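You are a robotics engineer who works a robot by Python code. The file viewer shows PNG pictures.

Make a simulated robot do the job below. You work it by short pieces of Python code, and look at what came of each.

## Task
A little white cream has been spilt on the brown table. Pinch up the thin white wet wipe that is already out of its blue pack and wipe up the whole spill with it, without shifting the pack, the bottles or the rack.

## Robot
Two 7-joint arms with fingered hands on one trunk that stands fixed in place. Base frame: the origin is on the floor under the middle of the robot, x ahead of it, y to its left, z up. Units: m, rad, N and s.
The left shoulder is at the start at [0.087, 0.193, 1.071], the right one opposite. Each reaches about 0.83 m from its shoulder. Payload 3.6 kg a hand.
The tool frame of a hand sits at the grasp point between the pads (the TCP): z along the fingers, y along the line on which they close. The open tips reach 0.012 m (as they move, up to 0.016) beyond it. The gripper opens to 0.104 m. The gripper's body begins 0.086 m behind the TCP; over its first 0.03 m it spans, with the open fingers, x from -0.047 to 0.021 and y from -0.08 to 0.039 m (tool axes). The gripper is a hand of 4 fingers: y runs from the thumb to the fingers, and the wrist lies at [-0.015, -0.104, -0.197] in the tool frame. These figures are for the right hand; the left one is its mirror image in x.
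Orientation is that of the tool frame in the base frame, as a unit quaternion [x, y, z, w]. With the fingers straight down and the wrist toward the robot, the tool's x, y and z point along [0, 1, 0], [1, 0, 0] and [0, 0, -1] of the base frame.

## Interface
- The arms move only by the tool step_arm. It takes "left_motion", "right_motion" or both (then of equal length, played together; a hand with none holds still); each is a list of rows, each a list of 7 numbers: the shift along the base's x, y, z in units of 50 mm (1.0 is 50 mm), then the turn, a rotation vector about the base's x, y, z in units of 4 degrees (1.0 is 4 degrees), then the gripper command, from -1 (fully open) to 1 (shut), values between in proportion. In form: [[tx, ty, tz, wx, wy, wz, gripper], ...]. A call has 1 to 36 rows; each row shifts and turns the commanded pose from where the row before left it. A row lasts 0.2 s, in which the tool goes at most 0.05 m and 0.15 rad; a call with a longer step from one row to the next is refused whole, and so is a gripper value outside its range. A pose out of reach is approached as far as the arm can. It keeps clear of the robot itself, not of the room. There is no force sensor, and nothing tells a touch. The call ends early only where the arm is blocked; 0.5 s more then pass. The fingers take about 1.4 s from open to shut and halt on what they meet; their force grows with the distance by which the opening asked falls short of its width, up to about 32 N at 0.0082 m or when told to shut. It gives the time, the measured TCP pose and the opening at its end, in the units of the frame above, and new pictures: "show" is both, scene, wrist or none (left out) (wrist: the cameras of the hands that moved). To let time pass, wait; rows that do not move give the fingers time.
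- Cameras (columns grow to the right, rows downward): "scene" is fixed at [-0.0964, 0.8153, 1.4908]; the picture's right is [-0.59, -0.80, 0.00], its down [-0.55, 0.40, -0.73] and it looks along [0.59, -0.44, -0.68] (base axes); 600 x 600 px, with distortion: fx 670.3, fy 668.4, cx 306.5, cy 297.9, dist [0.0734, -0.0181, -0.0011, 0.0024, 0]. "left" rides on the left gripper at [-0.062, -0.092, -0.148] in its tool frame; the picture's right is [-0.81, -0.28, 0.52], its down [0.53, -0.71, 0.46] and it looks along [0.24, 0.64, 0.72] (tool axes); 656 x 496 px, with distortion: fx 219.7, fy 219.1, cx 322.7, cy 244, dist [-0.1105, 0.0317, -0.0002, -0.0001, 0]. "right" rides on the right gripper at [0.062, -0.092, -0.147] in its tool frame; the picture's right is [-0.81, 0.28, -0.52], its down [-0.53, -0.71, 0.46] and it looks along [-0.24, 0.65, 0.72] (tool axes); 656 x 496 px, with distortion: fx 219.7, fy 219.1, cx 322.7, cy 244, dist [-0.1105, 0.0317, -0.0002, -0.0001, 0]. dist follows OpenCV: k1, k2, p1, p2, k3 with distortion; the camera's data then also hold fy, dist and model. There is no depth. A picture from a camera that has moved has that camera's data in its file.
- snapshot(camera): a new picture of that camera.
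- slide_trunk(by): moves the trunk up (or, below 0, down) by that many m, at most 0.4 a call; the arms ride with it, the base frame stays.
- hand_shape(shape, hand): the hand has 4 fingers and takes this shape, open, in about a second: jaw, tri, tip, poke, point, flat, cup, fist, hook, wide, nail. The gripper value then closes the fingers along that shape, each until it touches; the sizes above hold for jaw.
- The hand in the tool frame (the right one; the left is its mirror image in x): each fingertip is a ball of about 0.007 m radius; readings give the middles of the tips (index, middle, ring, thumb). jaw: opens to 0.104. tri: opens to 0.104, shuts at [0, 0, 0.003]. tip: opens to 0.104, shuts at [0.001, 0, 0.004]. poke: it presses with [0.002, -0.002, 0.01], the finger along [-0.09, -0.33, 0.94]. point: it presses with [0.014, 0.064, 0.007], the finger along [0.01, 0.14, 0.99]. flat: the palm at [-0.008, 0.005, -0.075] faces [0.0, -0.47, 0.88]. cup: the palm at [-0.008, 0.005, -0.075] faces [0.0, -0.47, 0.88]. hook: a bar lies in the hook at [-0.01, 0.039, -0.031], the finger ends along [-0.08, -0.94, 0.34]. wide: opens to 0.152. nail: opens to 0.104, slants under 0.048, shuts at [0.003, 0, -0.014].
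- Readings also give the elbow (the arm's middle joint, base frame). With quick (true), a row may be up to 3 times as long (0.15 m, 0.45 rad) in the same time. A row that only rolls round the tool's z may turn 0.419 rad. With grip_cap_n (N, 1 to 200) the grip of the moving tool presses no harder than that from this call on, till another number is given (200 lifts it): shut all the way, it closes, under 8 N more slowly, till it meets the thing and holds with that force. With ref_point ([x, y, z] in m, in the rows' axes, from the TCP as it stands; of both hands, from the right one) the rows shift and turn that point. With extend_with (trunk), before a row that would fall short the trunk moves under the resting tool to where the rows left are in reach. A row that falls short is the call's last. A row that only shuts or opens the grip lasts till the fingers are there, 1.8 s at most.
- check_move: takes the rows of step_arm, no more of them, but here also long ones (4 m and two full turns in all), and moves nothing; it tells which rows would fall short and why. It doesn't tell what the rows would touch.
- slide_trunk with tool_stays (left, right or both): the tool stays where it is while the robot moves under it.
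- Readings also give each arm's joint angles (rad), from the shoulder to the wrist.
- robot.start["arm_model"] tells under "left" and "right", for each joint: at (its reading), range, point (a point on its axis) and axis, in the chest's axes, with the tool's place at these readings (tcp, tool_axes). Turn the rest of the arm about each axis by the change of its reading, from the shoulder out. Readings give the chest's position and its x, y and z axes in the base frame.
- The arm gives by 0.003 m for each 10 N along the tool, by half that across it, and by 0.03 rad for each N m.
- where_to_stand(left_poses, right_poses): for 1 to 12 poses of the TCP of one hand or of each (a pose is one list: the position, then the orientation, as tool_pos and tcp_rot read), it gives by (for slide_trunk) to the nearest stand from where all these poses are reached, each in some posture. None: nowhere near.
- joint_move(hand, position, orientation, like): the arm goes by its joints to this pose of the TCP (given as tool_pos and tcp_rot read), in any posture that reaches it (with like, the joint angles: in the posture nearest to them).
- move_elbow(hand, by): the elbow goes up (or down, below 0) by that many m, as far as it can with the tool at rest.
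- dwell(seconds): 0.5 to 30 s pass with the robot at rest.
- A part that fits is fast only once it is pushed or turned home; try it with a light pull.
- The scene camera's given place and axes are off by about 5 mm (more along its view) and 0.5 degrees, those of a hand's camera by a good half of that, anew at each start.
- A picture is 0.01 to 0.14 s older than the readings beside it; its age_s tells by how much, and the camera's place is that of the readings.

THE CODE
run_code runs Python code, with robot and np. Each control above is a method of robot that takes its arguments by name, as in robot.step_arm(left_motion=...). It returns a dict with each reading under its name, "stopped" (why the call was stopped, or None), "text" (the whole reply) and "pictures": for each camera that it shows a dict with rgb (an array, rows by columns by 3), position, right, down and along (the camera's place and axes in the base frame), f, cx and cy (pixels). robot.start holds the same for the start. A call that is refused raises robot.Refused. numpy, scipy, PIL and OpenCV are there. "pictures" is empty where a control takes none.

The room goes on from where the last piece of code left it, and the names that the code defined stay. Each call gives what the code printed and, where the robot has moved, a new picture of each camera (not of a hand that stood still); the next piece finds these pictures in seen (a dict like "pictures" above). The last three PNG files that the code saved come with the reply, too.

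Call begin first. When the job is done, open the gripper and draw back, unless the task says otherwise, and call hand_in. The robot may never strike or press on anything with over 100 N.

Request:
begin()

```text
The code runs in /workdir/runs/start0.
time_s: 0.0
left_tool_pos: [0.4001, 0.4235, 1.0444]
left_tcp_rot: [0.707, 0.707, 0.0, 0.0]
left_width: 0.1037
left_shape: jaw
left_fingertips: [[-0.0061, 0.0579, 0.0026], [0.0111, 0.0593, 0.0041], [0.0276, 0.0596, -0.0004], [0.0002, -0.0594, 0.0021]]
left_joint angles: [0.531, 1.393, 0.853, 2.039, 1.51, -1.751, 0.335]
left_elbow: [0.1039, 0.5038, 1.0361]
right_tool_pos: [0.4198, 0.0055, 0.9903]
right_tcp_rot: [0.707, 0.708, 0.0, -0.001]
right_width: 0.1036
right_shape: jaw
right_fingertips: [[0.0055, 0.0582, 0.0027], [-0.0114, 0.0595, 0.0043], [-0.0285, 0.0587, 0.0002], [0.001, -0.0581, 0.0018]]
right_joint angles: [2.236, 0.36, -1.189, 2.238, -1.93, 2.005, -1.452]
right_elbow: [0.3892, -0.2762, 1.1032]
trunk travel left (down, up): [-0.3, 0.236]
chest position: [0.0699, -0.0005, 1.0827]
chest axes: [[0.8266, 0.0, -0.5628], [0.0, 1.0, 0.0], [0.5628, 0.0, 0.8266]]
at 0 s; pictures: scene, right, left
```

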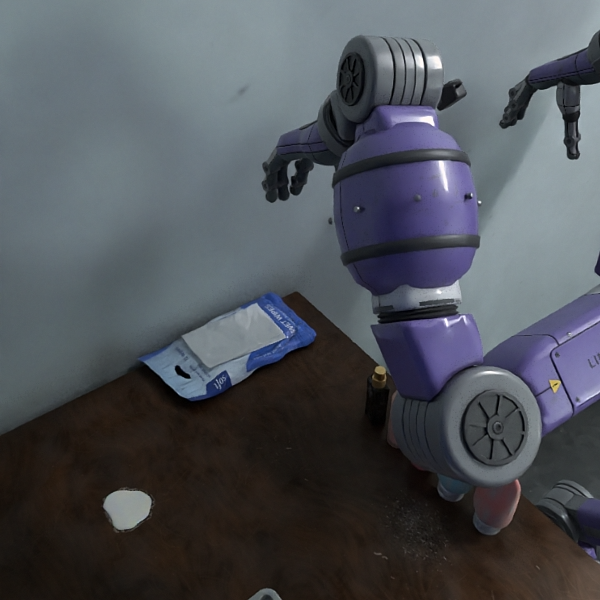

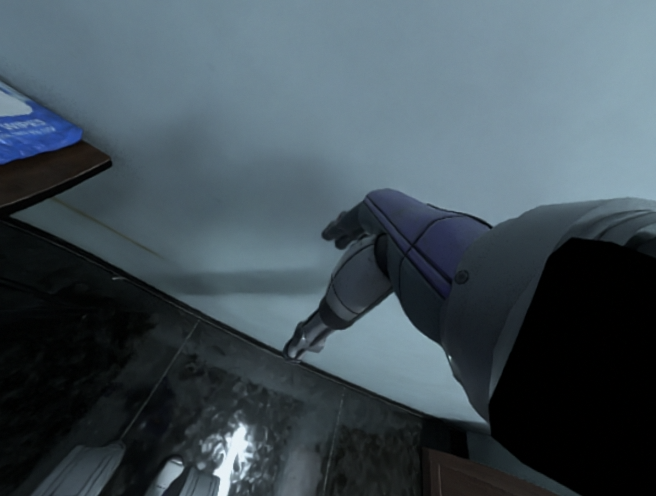

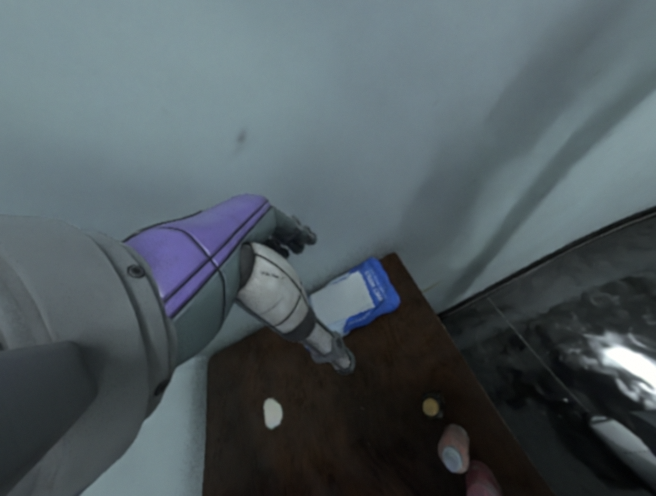

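```python
import cv2, numpy as np
from PIL import Image
print(robot.start.keys())
for k,v in robot.start['pictures'].items():
    print(k,{a:b for a,b in v.items() if a!='rgb'}, v['rgb'].shape)
print(robot.start['arm_model'])
def crop(p,box,s=4,name='c.png',gain=1.0):
    im=p['rgb'] if isinstance(p,dict) else p
    x0,y0,x1,y1=box
    c=im[y0:y1,x0:x1]
    c=cv2.resize(c,None,fx=s,fy=s,interpolation=cv2.INTER_CUBIC)
    c=np.clip(255*(c/255.)**(1/gain),0,255).astype(np.uint8)
    Image.fromarray(c).save(name)
P=robot.start['pictures']
crop(P['scene'],(120,270,340,420),5,'a.png',1.2)
crop(P['scene'],(0,280,600,600),2,'b.png',1.6)
crop(P['left'],(180,220,540,496),3,'c.png',1.5)
```

```text
dict_keys(['stopped', 'text', 'time_s', 'left_tool_pos', 'left_tcp_rot', 'left_width', 'left_shape', 'left_fingertips', 'left_joint angles', 'left_elbow', 'right_tool_pos', 'right_tcp_rot', 'right_width', 'right_shape', 'right_fingertips', 'right_joint angles', 'right_elbow', 'trunk travel left (down, up)', 'chest position', 'chest axes', 'pictures', 'arm_model'])
scene {'position': array([-0.0964,  0.8153,  1.4908]), 'right': array([-0.595 , -0.8037,  0.    ]), 'down': array([-0.5456,  0.4039, -0.7343]), 'along': array([ 0.5902, -0.4369, -0.6788]), 'f': 670.3, 'cx': 306.5, 'cy': 297.9, 'fy': 668.4, 'dist': array([ 0.0734, -0.0181, -0.0011,  0.0024,  0.    ]), 'model': 'radial', 'age_s': 0.017} (600, 600, 3)
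right {'position': array([0.3301, 0.0665, 1.1371]), 'right': array([ 0.2754, -0.8102,  0.5175]), 'down': array([-0.7137, -0.533 , -0.4546]), 'along': array([ 0.6441, -0.2441, -0.725 ]), 'f': 219.7, 'cx': 322.7, 'cy': 244.0, 'fy': 219.1, 'dist': array([-1.105e-01,  3.170e-02, -2.000e-04, -1.000e-04,  0.000e+00]), 'model': 'radial', 'age_s': 0.035} (496, 656, 3)
left {'position': array([0.3078, 0.3613, 1.193 ]), 'right': array([-0.2756, -0.8106, -0.5166]), 'down': array([-0.713 ,  0.5329, -0.4557]), 'along': array([ 0.6447,  0.2428, -0.7249]), 'f': 219.7, 'cx': 322.7, 'cy': 244.0, 'fy': 219.1, 'dist': array([-1.105e-01,  3.170e-02, -2.000e-04, -1.000e-04,  0.000e+00]), 'model': 'radial', 'age_s': 0.023} (496, 656, 3)
{'left': {'at': [0.53093, 1.39242, 0.85382, 2.03802, 1.50919, -1.74987, 0.33528], 'range': [[-1.15192, 2.96706], [-0.40143, 2.56563], [-2.56563, 2.56563], [0.03491, 2.51327], [-2.86234, 2.86234], [-2.00713, 2.00713], [-3.00197, 3.00197]], 'point': [[0.02, 0.1246, 0.0], [0.02, 0.1926, 0.0], [0.0284, 0.2847, -0.0143], [0.0536, 0.5036, -0.0194], [0.0704, 0.5011, 0.0758], [0.0959, 0.4377, 0.2593], [0.148, 0.4377, 0.2416]], 'axis': [[0.0, -1.0, 0.0], [0.8623, 0.0, 0.5064], [-0.0898, -0.9841, 0.153], [0.9775, -0.1166, -0.1759], [-0.13, 0.3238, -0.9371], [-0.1057, -0.9443, -0.3116], [-0.9469, 0.0, 0.3214]], 'slides': [False, False, False, False, False, False, False], 'tcp': [0.2932, 0.4227, 0.1551], 'tool_axes': [[0.0, 1.0, 0.0001], [0.8266, 0.0, 0.5629], [0.5629, 0.0001, -0.8266]]}, 'right': {'at': [2.23594, 0.36041, -1.18787, 2.23681, -1.93121, 2.00591, -1.45176], 'range': [[-1.15192, 2.96706], [-0.40143, 2.56563], [-2.56563, 2.56563], [0.03491, 2.51327], [-2.86234, 2.86234], [-2.00713, 2.00713], [-3.00197, 3.00197]], 'point': [[0.02, -0.1246, 0.0], [0.02, -0.1926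, 0.0], [0.0889, -0.2256, 0.0541], [0.2505, -0.2773, 0.1947], [0.2279, -0.1868, 0.2199], [0.1429, -0.0105, 0.2264], [0.195, -0.0105, 0.2087]], 'axis': [[0.0, -1.0, 0.0], [0.6172, 0.0, -0.7868], [0.7363, -0.3527, 0.5776], [-0.6762, -0.3496, 0.6485], [-0.4338, 0.9004, 0.0331], [-0.3188, -0.119, -0.9403], [0.9471, 0.0, -0.3211]], 'slides': [False, False, False, False, False, False, False], 'tcp': [0.3403, 0.0045, 0.1222], 'tool_axes': [[-0.0001, 1.0, -0.0003], [0.8264, 0.0002, 0.5631], [0.5631, -0.0002, -0.8264]]}}
at 0 s; pictures: a.png, b.png, c.png
```

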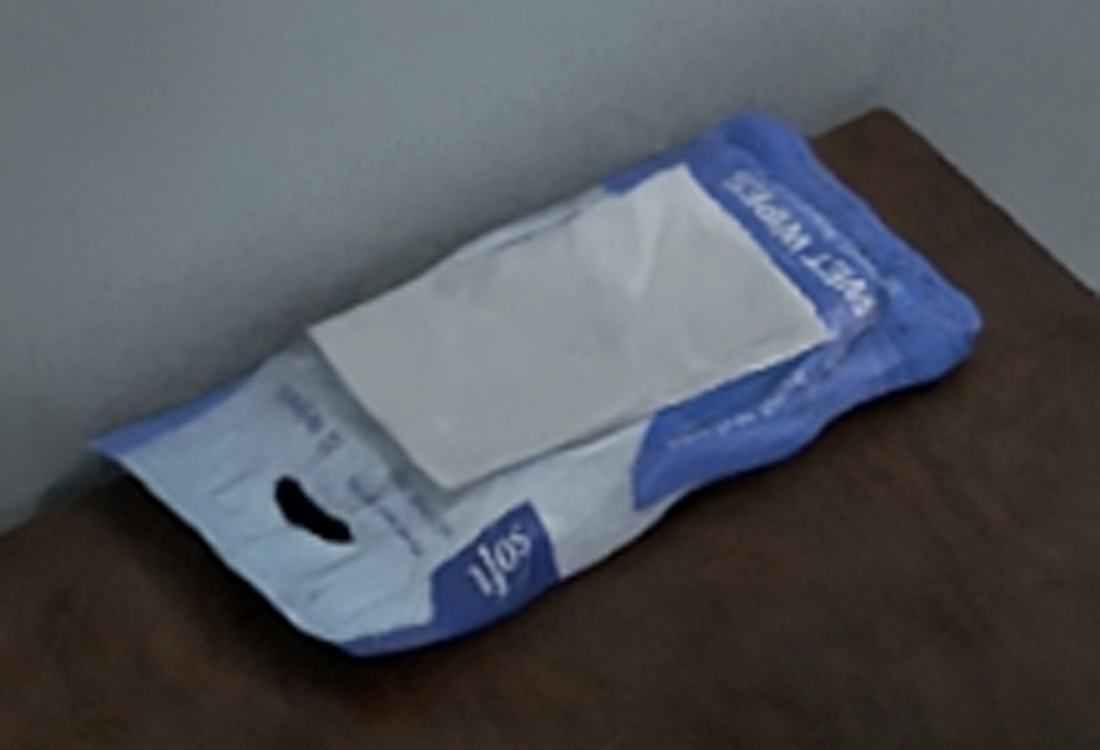

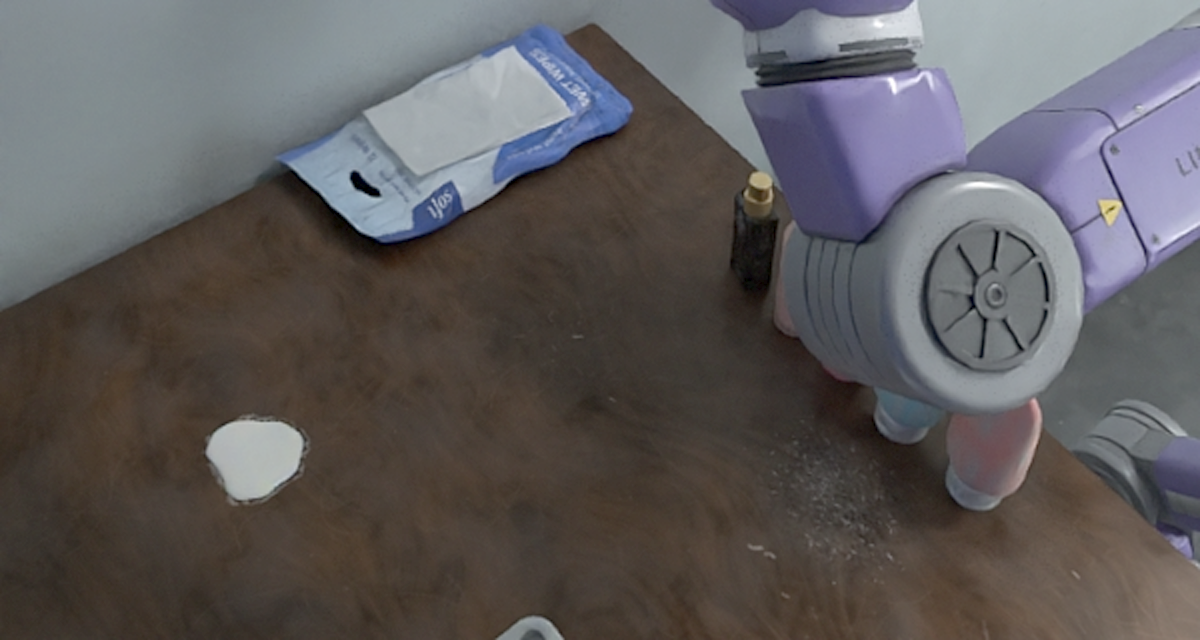

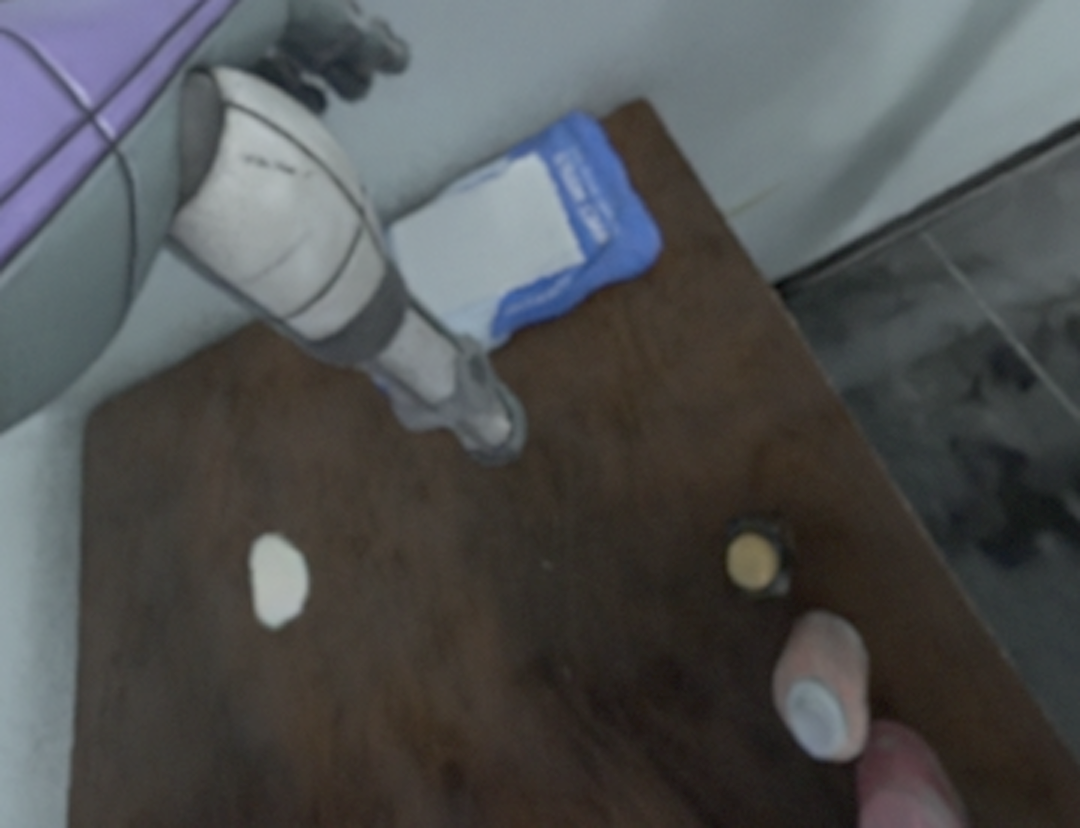

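```python
from scipy.spatial.transform import Rotation as R
def K(p): return np.array([[p['f'],0,p['cx']],[0,p['fy'],p['cy']],[0,0,1.]])
def Rc(p): return np.stack([p['right'],p['down'],p['along']],1)
def ray(p,uv):
    n=cv2.undistortPointsIter(np.array([[uv]],float),K(p),np.array(p['dist'],float),None,None,(3,100,1e-9))[0,0]
    d=Rc(p)@np.array([n[0],n[1],1]); return np.array(p['position']),d/np.linalg.norm(d)
def onz(p,uv,z):
    o,d=ray(p,uv); return o+d*(z-o[2])/d[2]
def tri(*obs):
    A=np.zeros((3,3));b=np.zeros(3);rs=[]
    for p,uv in obs:
        o,d=ray(p,uv);M=np.eye(3)-np.outer(d,d);A+=M;b+=M@o;rs.append((o,M))
    x=np.linalg.solve(A,b)
    return x.round(4),[round(float(np.linalg.norm(M@(x-o))),4) for o,M in rs]
def proj(p,X):
    X=np.atleast_2d(np.array(X,float)); c=(X-p['position'])@Rc(p)
    return cv2.projectPoints(c,np.zeros(3),np.zeros(3),K(p),np.array(p['dist'],float))[0][:,0]
S0,L0,R0=P['scene'],P['left'],P['right']
sa=lambda u,v:(120+u/5-.4,270+v/5-.4)
lc=lambda u,v:(180+u/3-.33,220+v/3-.33)
print('corner',tri((S0,sa(882,108)),(L0,lc(645,97)),(R0,(112,158))))
print('wipe far right',tri((S0,sa(685,165)),(L0,lc(540,153))))
print('wipe near right',tri((S0,sa(832,335)),(L0,lc(585,260))))
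print('spill',tri((S0,(128,509)),(L0,lc(278,580))))
print('cap',tri((S0,(380,371)),(L0,lc(752,562))))
```

```text
corner (array([0.5553, 0.3558, 0.7677]), [0.0017, 0.0031, 0.0024])
wipe far right (array([0.5383, 0.4384, 0.802 ]), [0.0003, 0.0003])
wipe near right (array([0.4572, 0.4423, 0.7989]), [0.0003, 0.0003])
spill (array([0.3598, 0.7384, 0.7746]), [0.0015, 0.0015])
cap (array([0.2889, 0.419 , 0.8641]), [0.001, 0.001])
at 0 s; pictures: none, as the robot has not moved
```

```python
def ortho(p,z,xr=(-0.1,0.65),yr=(0.25,1.1),res=0.001,name=None,gain=1.4,grid=0.05):
    xs=np.arange(xr[1],xr[0],-res); ys=np.arange(yr[1],yr[0],-res)
    X,Y=np.meshgrid(xs,ys,indexing='ij')
    pts=np.stack([X,Y,np.full_like(X,z)],-1).reshape(-1,3)
    c=(pts-p['position'])@Rc(p)
    x=c[:,0]/c[:,2];y=c[:,1]/c[:,2];r2=x*x+y*y
    k1,k2,p1,p2,k3=p['dist'];f=1+k1*r2+k2*r2*r2
    u=p['f']*(x*f+2*p1*x*y+p2*(r2+2*x*x))+p['cx'];v=p['fy']*(y*f+p1*(r2+2*y*y)+2*p2*x*y)+p['cy']
    bad=(c[:,2]<=0)|(r2>5);u[bad]=-10;v[bad]=-10
    im=cv2.remap(p['rgb'],u.reshape(X.shape).astype(np.float32),v.reshape(X.shape).astype(np.float32),cv2.INTER_CUBIC)
    im=np.clip(255*(im/255.)**(1/gain),0,255).astype(np.uint8)
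    if grid:
        ov=im.copy()
        for gx in np.arange(np.ceil(xr[0]/grid)*grid,xr[1],grid):
            r=int(round((xr[1]-gx)/res));cv2.line(ov,(0,r),(im.shape[1],r),(255,255,0),1)
        for gy in np.arange(np.ceil(yr[0]/grid)*grid,yr[1],grid):
            r=int(round((yr[1]-gy)/res));cv2.line(ov,(r,0),(r,im.shape[0]),(255,255,0),1)
        im=cv2.addWeighted(ov,.25,im,.75,0)
        for gx in np.arange(np.ceil(xr[0]/grid)*grid,xr[1],grid):
            r=int(round((xr[1]-gx)/res));cv2.putText(im,'%.2f'%gx,(0,r),0,.4,(255,255,0),1)
        for gy in np.arange(np.ceil(yr[0]/grid)*grid,yr[1],grid):
            r=int(round((yr[1]-gy)/res));cv2.putText(im,'%.2f'%gy,(r,12),0,.4,(255,255,0),1)
    if name: Image.fromarray(im).save(name)
    return im
ortho(S0,0.772,name='a.png');ortho(L0,0.772,name='b.png')
for n,uv in dict(fr=(685,165),nr=(832,335),nl=(447,488),fl=(307,330)).items(): print(n,onz(S0,sa(*uv),0.80))
```

```text
fr [0.54056076 0.43734379 0.8       ]
nr [0.45600762 0.44282826 0.8       ]
nl [0.47114024 0.5606469  0.8       ]
fl [0.54696046 0.56220754 0.8       ]
at 0 s; pictures: a.png, b.png
```

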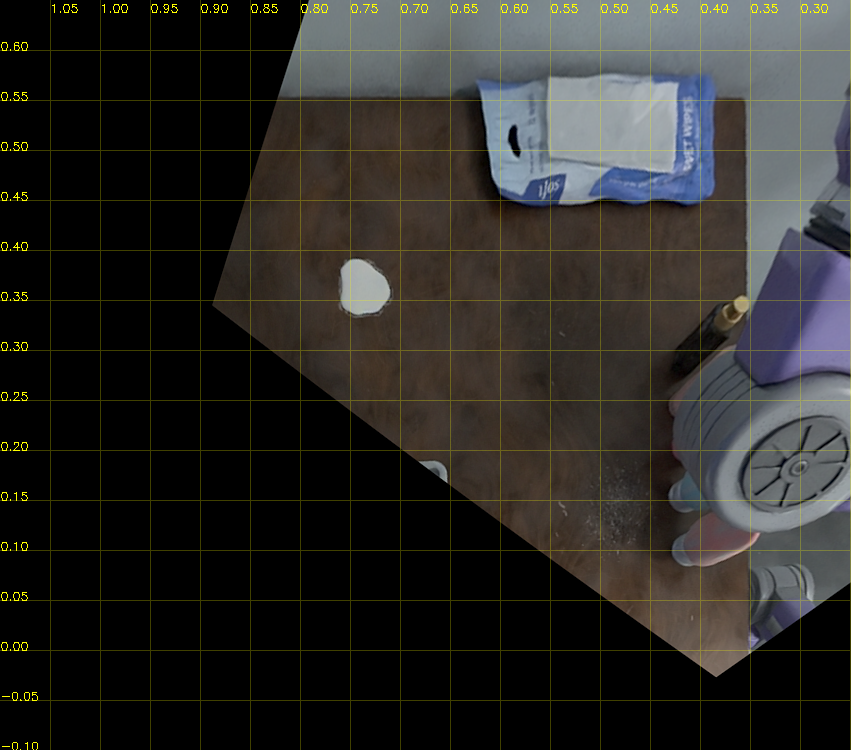

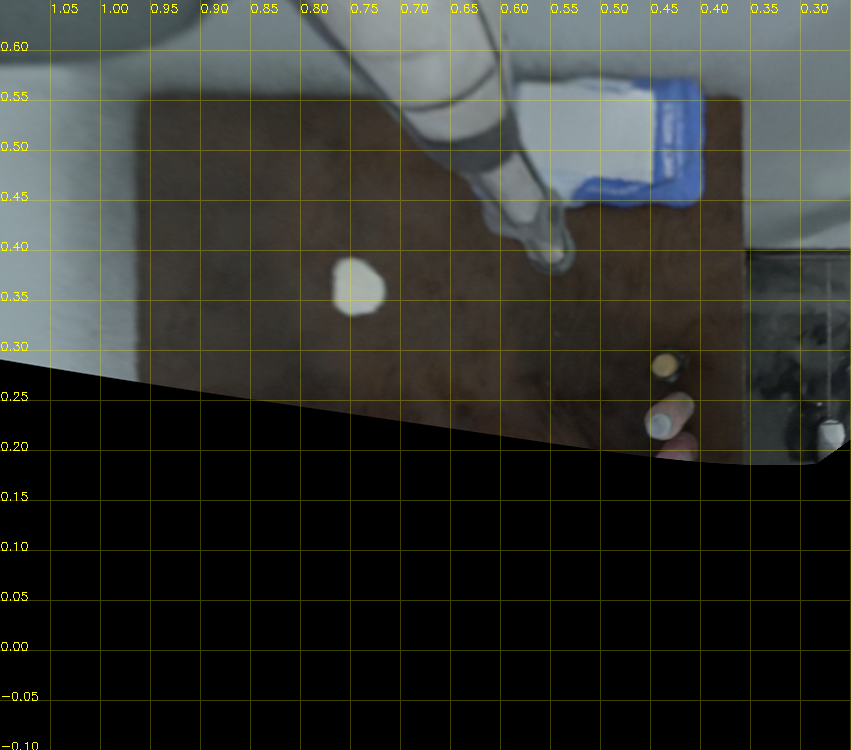

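```python
last=dict(robot.start)
grip={'left':-1.0,'right':-1.0}
def pose(h): return np.array(last[h+'_tool_pos'],float),R.from_quat(last[h+'_tcp_rot'])
R_down=R.from_matrix(np.array([[0,1,0],[1,0,0],[0,0,-1.]]).T)
def rot(yaw=0,pitch=0,roll=0):
    # yaw about base z; pitch>0 tips the fingers forward (toward tool +y)
    return R.from_euler('z',yaw,degrees=True)*R.from_euler('y',-pitch,degrees=True)*R.from_euler('x',roll,degrees=True)*R_down
def rows_to(p0,r0,p1,r1,g,v=0.03,w=0.10,g0=None):
    dp=np.array(p1)-p0; dr=(r1*r0.inv()).as_rotvec()
    n=max(1,int(np.ceil(max(np.linalg.norm(dp)/v,np.linalg.norm(dr)/w))))
    gs=[g]*n if g0 is None else list(np.linspace(g0,g,n+1)[1:])
    return [[*map(float,dp/n/0.05),*map(float,dr/n/np.radians(4)),float(gs[i])] for i in range(n)]
def upd(r):
    last.update({k:v for k,v in r.items()}); return r
def rep(h='left'):
    p,r=pose(h)
    print(h,'t',last['time_s'],'pos',p,'q',last[h+'_tcp_rot'],'w',last[h+'_width'],'elbow',last[h+'_elbow'],'j',last[h+'_joint angles'],'stopped',last['stopped'])
def go(h,p1=None,r1=None,g=None,v=0.03,w=0.10,show='none',**kw):
    p0,r0=pose(h)
    if p1 is None:p1=p0
    if r1 is None:r1=r0
    if g is not None: grip[h]=g
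    rows=rows_to(p0,r0,p1,r1,grip[h],v,w)
    for i in range(0,len(rows),36):
        k=dict(kw)
        if show!='none': k['show']=show
        r=upd(robot.step_arm(**{h+'_motion':rows[i:i+36]},**k))
        if r['stopped']: print('STOP',r['text']);break
    rep(h); return r
def chk(h,*wps):
    p0,r0=pose(h);rows=[]
    for p1,r1 in wps:
        rows+=rows_to(p0,r0,p1,r1,grip[h],0.05,0.15);p0,r0=np.array(p1),r1
    if len(rows)>36:
        p0,r0=pose(h);rows=[]
        for p1,r1 in wps:
            rows+=rows_to(p0,r0,p1,r1,grip[h],1,3);p0,r0=np.array(p1),r1
    r=robot.check_move(**{h+'_motion':rows});print(r['text']);return r
r=chk('left',([0.38,0.66,1.04],rot(20)))
r=go('left',[0.38,0.66,1.04],rot(20))
print(r['text'])
```

```text
every row is in reach
left fingertips at the last pose, as now bent (base frame): [[0.436, 0.673, 1.037], [0.431, 0.69, 1.036], [0.427, 0.706, 1.04], [0.324, 0.639, 1.038]]
left t 2.2 pos [0.38   0.6584 1.0397] q [0.575, 0.818, -0.001, 0.002] w 0.1037 elbow [0.1046, 0.5059, 1.0498] j [0.543, 1.428, 0.92, 1.302, 1.206, -1.696, -0.136] stopped None
time_s: 2.2
left_tool_pos: [0.38, 0.6584, 1.0397]
left_tcp_rot: [0.575, 0.818, -0.001, 0.002]
left_width: 0.1037
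left_shape: jaw
left_fingertips: [[-0.0061, 0.0579, 0.0026], [0.0111, 0.0593, 0.0041], [0.0276, 0.0596, -0.0004], [0.0002, -0.0594, 0.0021]]
left_joint angles: [0.543, 1.428, 0.92, 1.302, 1.206, -1.696, -0.136]
left_elbow: [0.1046, 0.5059, 1.0498]
right_tool_pos: [0.4199, 0.0054, 0.9903]
right_tcp_rot: [0.707, 0.708, 0.0, -0.001]
right_width: 0.1036
right_shape: jaw
right_fingertips: [[0.0055, 0.0582, 0.0027], [-0.0114, 0.0595, 0.0043], [-0.0285, 0.0587, 0.0002], [0.001, -0.0581, 0.0018]]
right_joint angles: [2.236, 0.361, -1.189, 2.238, -1.93, 2.005, -1.452]
right_elbow: [0.3892, -0.2762, 1.1032]
left joints allow a turn about the tool's z of: [0.873, -2.443]
trunk travel left (down, up): [-0.3, 0.236]
chest position: [0.0699, -0.0006, 1.0827]
chest axes: [[0.8266, 0.0001, -0.5628], [0.0, 1.0, 0.0001], [0.5628, -0.0001, 0.8266]]
at 2 s; pictures: scene, left
```

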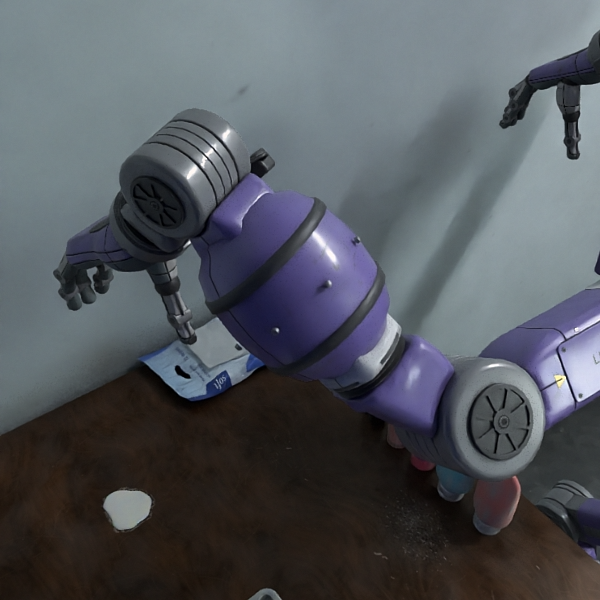

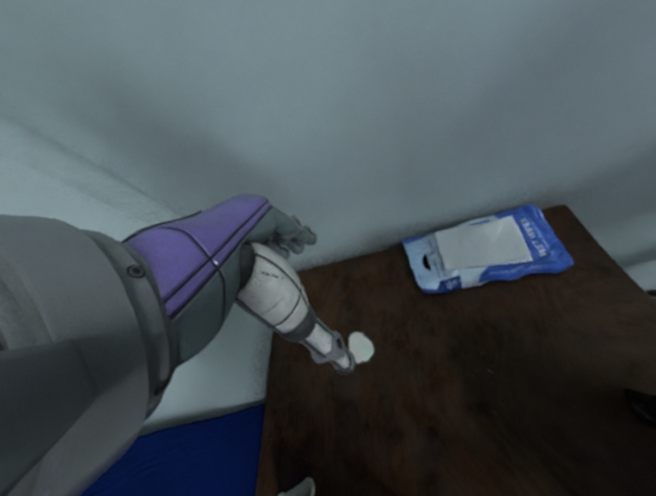

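```python
S1,L1=seen['scene'],seen['left']
r=chk('left',([0.42,0.62,0.93],rot(20)))
r=go('left',[0.42,0.62,0.93],rot(20),show='both')
L2=r['pictures']['left'];S2=r['pictures']['scene']
crop(L2,(340,160,640,340),4,'a.png',1.1)
```

```text
every row is in reach
left fingertips at the last pose, as now bent (base frame): [[0.476, 0.636, 0.928], [0.471, 0.652, 0.927], [0.466, 0.668, 0.931], [0.364, 0.601, 0.929]]
left t 3.7 pos [0.4204 0.6212 0.9322] q [0.574, 0.819, 0.003, -0.002] w 0.1037 elbow [0.0911, 0.4916, 0.98] j [0.447, 1.211, 0.805, 1.545, 1.11, -1.508, 0.005] stopped None
at 4 s; pictures: scene, left, a.png
```

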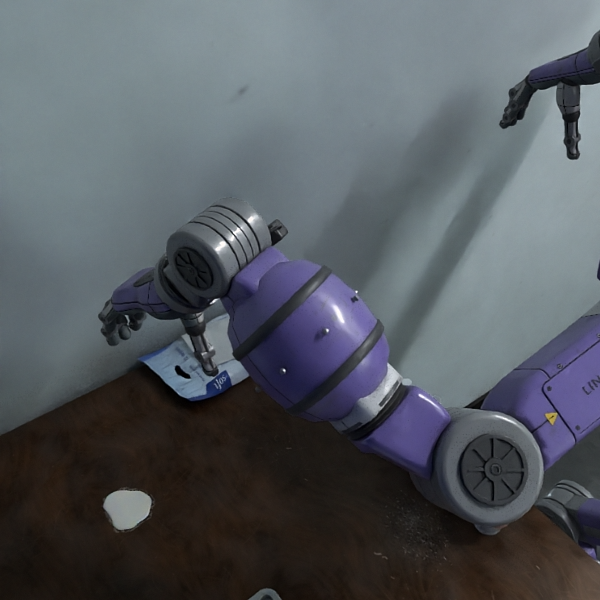

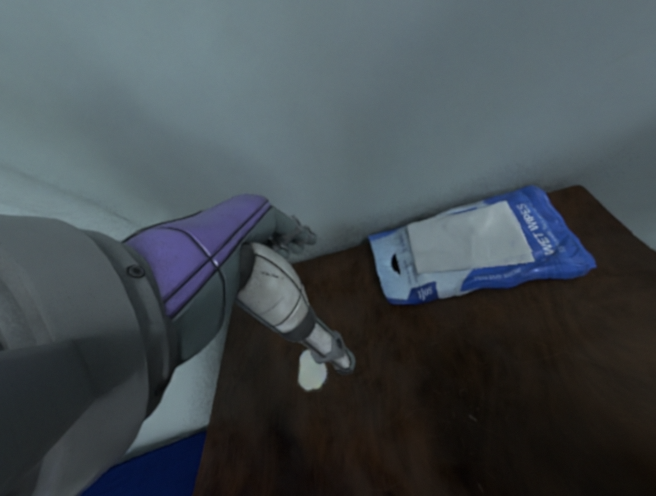

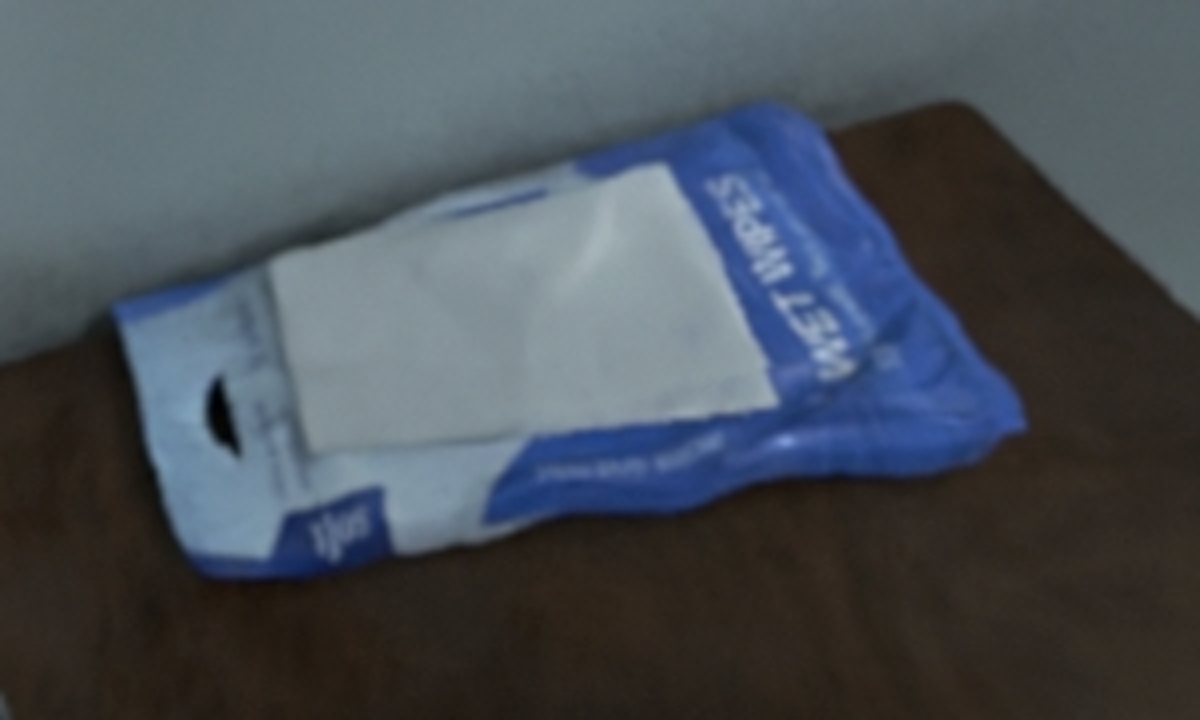

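```python
l2=lambda u,v:(340+u/4-.375,160+v/4-.375)
for n,a,b in [('fr',(685,165),(665,163)),('nr',(832,335),(779,404)),('nl',(447,488),(311,452)),('fl',(307,330),(271,262))]:
    print(n,tri((S0,sa(*a)),(L2,l2(*b))))
print('corner',tri((S0,sa(882,108)),(L0,lc(645,97)),(L2,l2(965,98))))
print('hole',tri((S0,sa(312,512)),(L2,l2(224,415))))
print('spill',tri((S0,(128,509)),(L0,lc(278,580)),(L2,(312,370))))
b=onz(S0,(487,527),0.772);print(b)
for z in (0.85,0.88,0.9,0.92): print(z,proj(S0,[b[0],b[1],z]))
print('pink top',tri((L0,lc(815,715)),(L0,lc(815,716))) , [onz(L0,lc(815,715),z) for z in (.88,.9,.92)])
crop(S1,(340,380,560,560),4,'a.png',1.4)
crop(S0,(340,340,560,560),4,'b.png',1.4)
```

```text
fr (array([0.5367, 0.4399, 0.8044]), [0.0002, 0.0002])
nr (array([0.4555, 0.4428, 0.8004]), [0.0003, 0.0003])
nl (array([0.4672, 0.5629, 0.8054]), [0.0005, 0.0005])
fl (array([0.5441, 0.5632, 0.8027]), [0.0002, 0.0002])
corner (array([0.5477, 0.3583, 0.7768]), [0.0013, 0.0003, 0.0014])
hole (array([0.494 , 0.5913, 0.7903]), [0.0004, 0.0004])
spill (array([0.3591, 0.7383, 0.7752]), [0.0012, 0.0019, 0.0008])
[0.09563706 0.41732155 0.772     ]
0.85 [[499.89585831 489.83306444]]
0.88 [[505.40082937 474.10036455]]
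0.9 [[509.25956714 463.1100121 ]]
0.92 [[513.28102835 451.68925306]]
pink top (array([0.3078, 0.3613, 1.193 ]), [0.0, 0.0]) [array([0.2463827 , 0.42050658, 0.88      ]), array([0.25030713, 0.41672341, 0.9       ]), array([0.25423155, 0.41294025, 0.92      ])]
at 4 s; pictures: a.png, b.png
```

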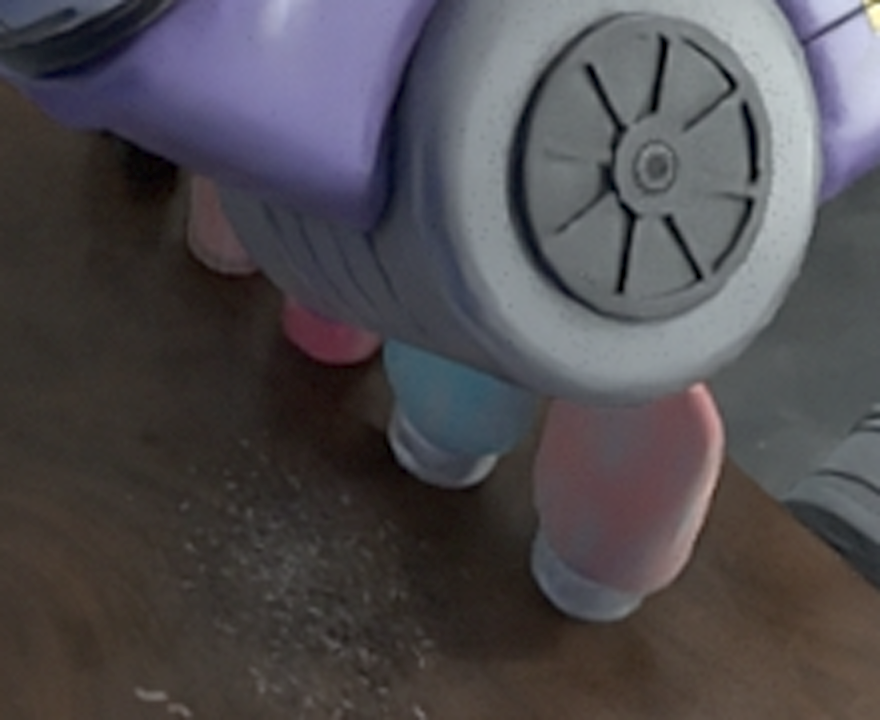

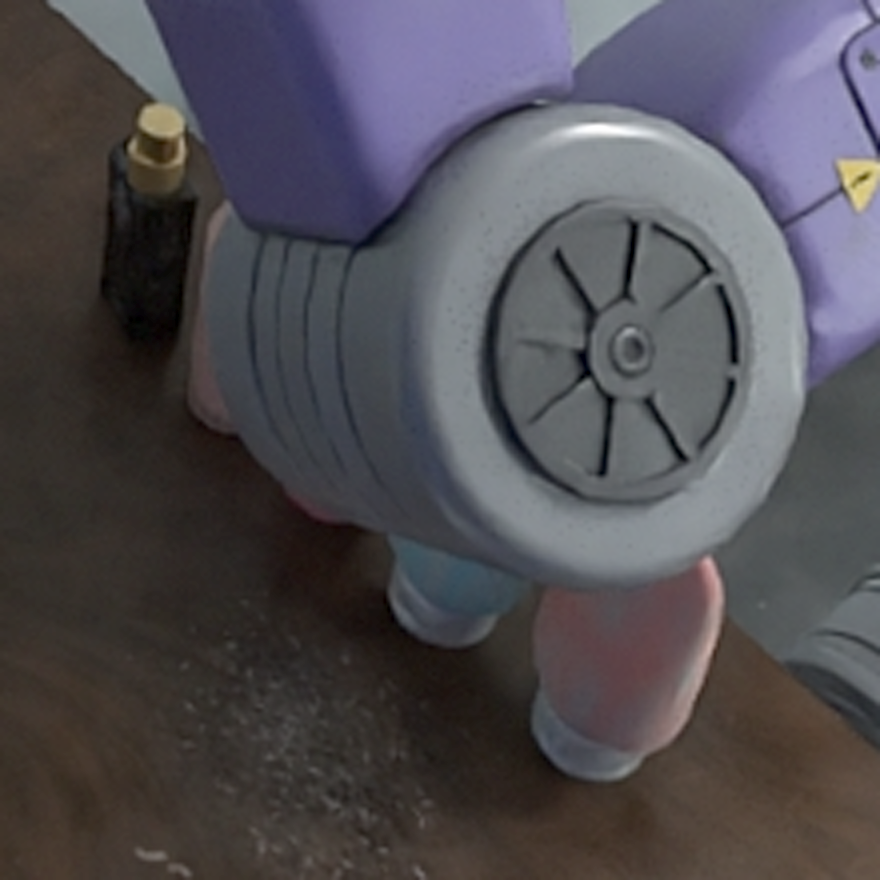

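```python
r=upd(robot.move_elbow(hand='left',by=0.15));print(r['text'])
r=chk('right',([0.38,0.10,0.95],rot(45)))
r=chk('right',([0.38,0.10,0.95],rot(20)))
r=chk('right',([0.38,0.10,0.95],rot(45,30)))
```

```text
time_s: 6.2
left_tool_pos: [0.4206, 0.6214, 0.9321]
left_tcp_rot: [0.574, 0.819, 0.001, -0.002]
left_width: 0.1037
left_shape: jaw
left_fingertips: [[-0.0061, 0.0579, 0.0026], [0.0111, 0.0593, 0.0041], [0.0276, 0.0596, -0.0004], [0.0002, -0.0594, 0.0021]]
left_joint angles: [-1.107, 1.354, 1.841, 1.539, 1.515, -1.073, 0.12]
left_elbow: [0.0488, 0.5033, 1.0847]
left hand out of reach, approached as far as the arm can: row 1
right_tool_pos: [0.4198, 0.0055, 0.9906]
right_tcp_rot: [0.707, 0.708, 0.0, -0.001]
right_width: 0.1036
right_shape: jaw
right_fingertips: [[0.0055, 0.0582, 0.0027], [-0.0114, 0.0595, 0.0043], [-0.0285, 0.0587, 0.0002], [0.001, -0.0581, 0.0018]]
right_joint angles: [2.222, 0.361, -1.19, 2.239, -1.943, 2.007, -1.454]
right_elbow: [0.39, -0.2758, 1.1037]
trunk travel left (down, up): [-0.3, 0.236]
chest position: [0.0688, -0.0003, 1.0856]
chest axes: [[0.8285, 0.0, -0.56], [0.0, 1.0, 0.0001], [0.56, -0.0001, 0.8285]]
every row is in reach
right fingertips at the last pose, as now bent (base frame): [[0.417, 0.145, 0.948], [0.43, 0.133, 0.947], [0.442, 0.121, 0.951], [0.339, 0.058, 0.948]]
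every row is in reach
right fingertips at the last pose, as now bent (base frame): [[0.433, 0.124, 0.948], [0.439, 0.109, 0.947], [0.445, 0.093, 0.951], [0.325, 0.079, 0.949]]
right hand would fall short: row 5, 6, 7 (row 5: joint 4 at its end (1 is at the shoulder); short by 0.008 m and 0.07 rad; the last pose is in reach with the trunk moved by 0.1 m; with extend_with the robot looks for a place from which the rows are in reach)
right fingertips at the last pose, as now bent (base frame): [[0.413, 0.14, 0.977], [0.426, 0.129, 0.977], [0.436, 0.115, 0.98], [0.345, 0.064, 0.919]]
at 6 s; pictures: scene
```

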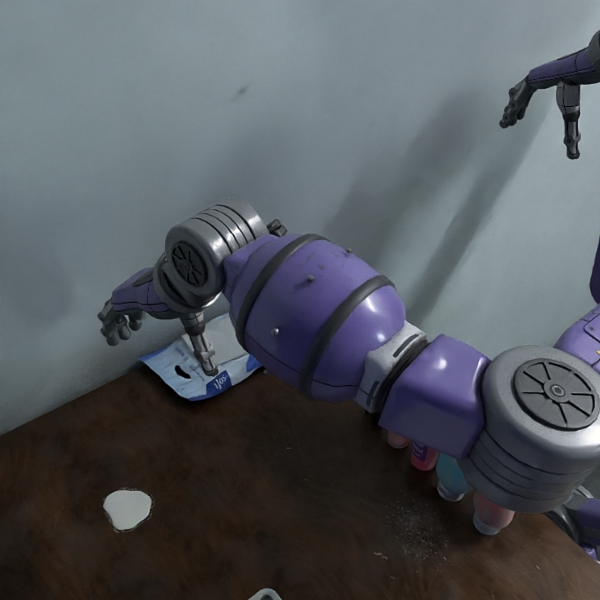

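```python
r=chk('right',([0.42,0.20,0.88],rot(40)))
r=go('right',[0.42,0.16,0.92],rot(40),show='both')
```

```text
every row is in reach
right fingertips at the last pose, as now bent (base frame): [[0.461, 0.241, 0.878], [0.472, 0.228, 0.877], [0.483, 0.215, 0.881], [0.375, 0.161, 0.879]]
right t 8.1 pos [0.4186 0.1583 0.9219] q [0.421, 0.907, -0.001, 0.003] w 0.1036 elbow [0.4023, -0.2013, 1.0818] j [2.192, 0.119, -1.435, 1.969, -2.086, 1.429, -1.983] stopped None
at 8 s; pictures: scene, right
```

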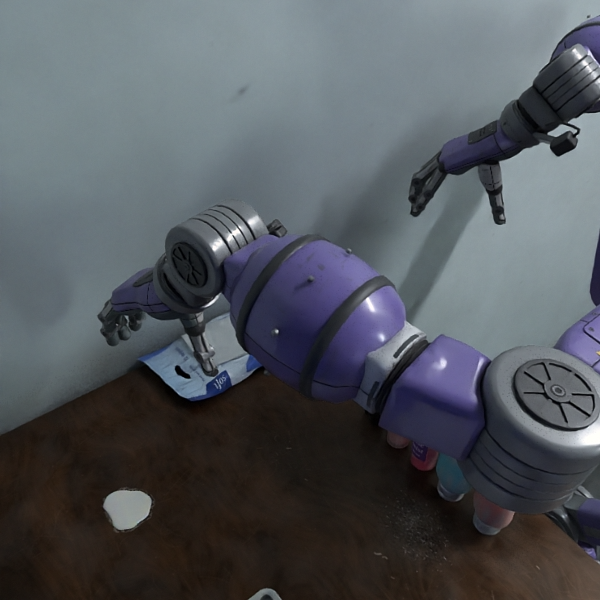

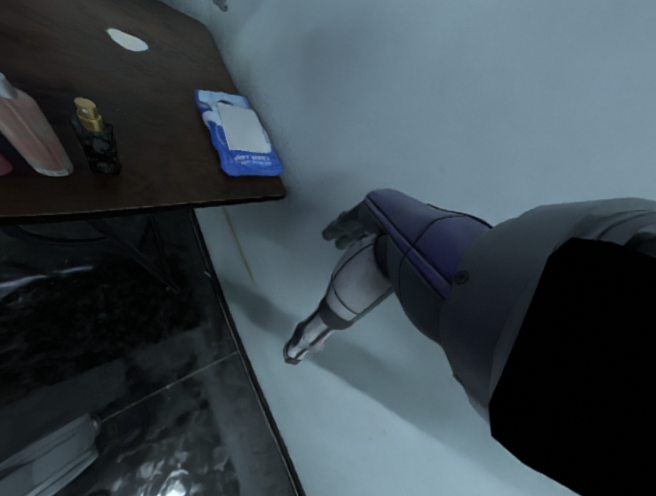

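```python
r=chk('left',([0.44,0.52,0.92],rot(65)),([0.495,0.50,0.86],rot(65)),([0.495,0.50,0.81],rot(65)))
r=go('left',[0.44,0.52,0.92],rot(65))
def setg(h,g,n=3,**kw):
    grip[h]=g
    return upd(robot.step_arm(**{h+'_motion':[[0,0,0,0,0,0,g]]*n},**kw))
tab={}
for g in (-0.6,-0.3,-0.1,0.1,0.3,0.5,0.7,0.85,1.0):
    r=setg('left',g,2);tab[g]=(r['left_width'],np.array(r['left_fingertips']))
    print(g,r['left_width'],r['left_fingertips'],r['left_tool_pos'])
```

```text
every row is in reach
left fingertips at the last pose, as now bent (base frame): [[0.524, 0.55, 0.806], [0.509, 0.558, 0.805], [0.494, 0.566, 0.809], [0.47, 0.446, 0.807]]
left t 10.1 pos [0.4404 0.5198 0.9179] q [0.214, 0.977, 0.002, 0.004] w 0.1037 elbow [0.1081, 0.5046, 1.0724] j [-0.988, 1.536, 1.752, 1.963, 0.983, -1.644, 1.429] stopped None
-0.6 0.0853 [[-0.0061, 0.0491, 0.004], [0.0108, 0.0496, 0.0041], [0.0279, 0.05, 0.0002], [-0.0001, -0.0488, 0.0033]] [0.4404, 0.52, 0.9178]
-0.3 0.0687 [[-0.0055, 0.0401, 0.004], [0.011, 0.0399, 0.0039], [0.027, 0.041, -0.0003], [-0.0005, -0.0418, 0.0038]] [0.4405, 0.52, 0.9177]
-0.1 0.0574 [[-0.0061, 0.0348, 0.0037], [0.0107, 0.0361, 0.0042], [0.0274, 0.0369, 0.0005], [0.0005, -0.0364, 0.0038]] [0.4405, 0.52, 0.9177]
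0.1 0.0464 [[-0.0065, 0.0306, 0.0041], [0.0112, 0.0295, 0.0045], [0.0264, 0.0306, 0.0007], [0.0, -0.0308, 0.0034]] [0.4405, 0.52, 0.9177]
0.3 0.0354 [[-0.0065, 0.0248, 0.0032], [0.0101, 0.0257, 0.0042], [0.0275, 0.0258, -0.0002], [0.0003, -0.0253, 0.0033]] [0.4405, 0.52, 0.9177]
0.5 0.0244 [[-0.0058, 0.0212, 0.0046], [0.0108, 0.02, 0.0034], [0.0266, 0.0202, 0.0001], [-0.0007, -0.0202, 0.0032]] [0.4405, 0.52, 0.9177]
0.7 0.0131 [[-0.0062, 0.0145, 0.004], [0.0109, 0.0147, 0.0041], [0.0267, 0.0157, -0.0001], [0.0004, -0.0145, 0.0028]] [0.4405, 0.52, 0.9177]
0.85 0.0057 [[-0.0057, 0.01, 0.0039], [0.0123, 0.011, 0.0041], [0.0272, 0.0117, 0.0], [-0.0009, -0.0106, 0.0032]] [0.4405, 0.52, 0.9177]
1.0 0.0 [[-0.0069, 0.0033, 0.0041], [0.0081, 0.005, 0.0028], [0.027, 0.0024, -0.0003], [0.0004, 0.0013, 0.0]] [0.4405, 0.52, 0.9177]
at 21 s; pictures: scene, left
```

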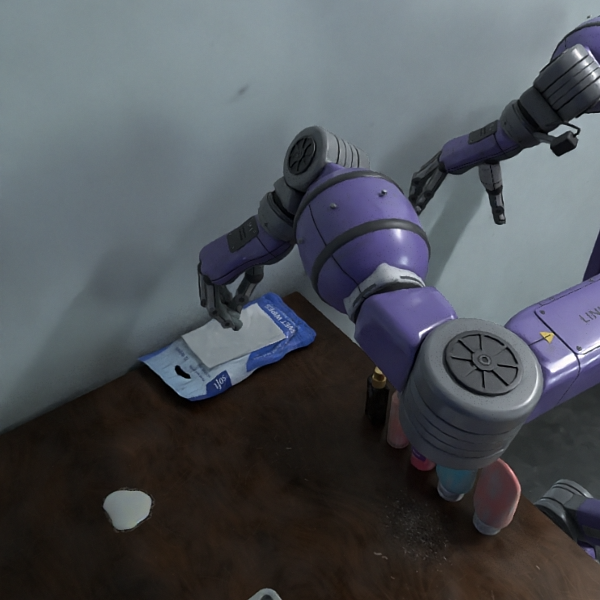

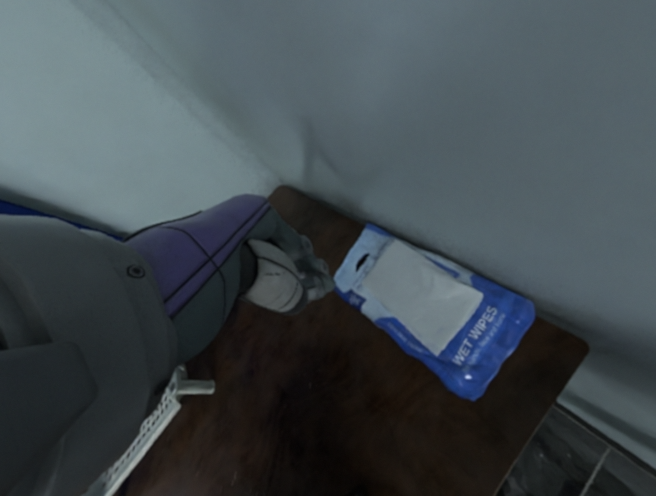

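```python
L3=seen['left']
crop(L3,(320,200,560,420),4,'a.png',1.1)
setg('left',0.0,2)
r=go('left',[0.48,0.50,0.87],rot(65),show='both')
L4=r['pictures']['left'];S4=r['pictures']['scene']
crop(L4,(260,200,540,460),4,'b.png',1.1)
R1=robot.snapshot(camera='right')['pictures']['right']
crop(R1,(150,0,330,210),5,'c.png',1.1)
```

```text
left t 23.2 pos [0.4794 0.4978 0.8705] q [0.216, 0.976, -0.003, 0.0] w 0.0496 elbow [0.1467, 0.5022, 1.069] j [-1.065, 1.672, 1.66, 1.883, 0.92, -1.557, 1.553] stopped None
at 23 s; pictures: scene, left, a.png, b.png, c.png
```

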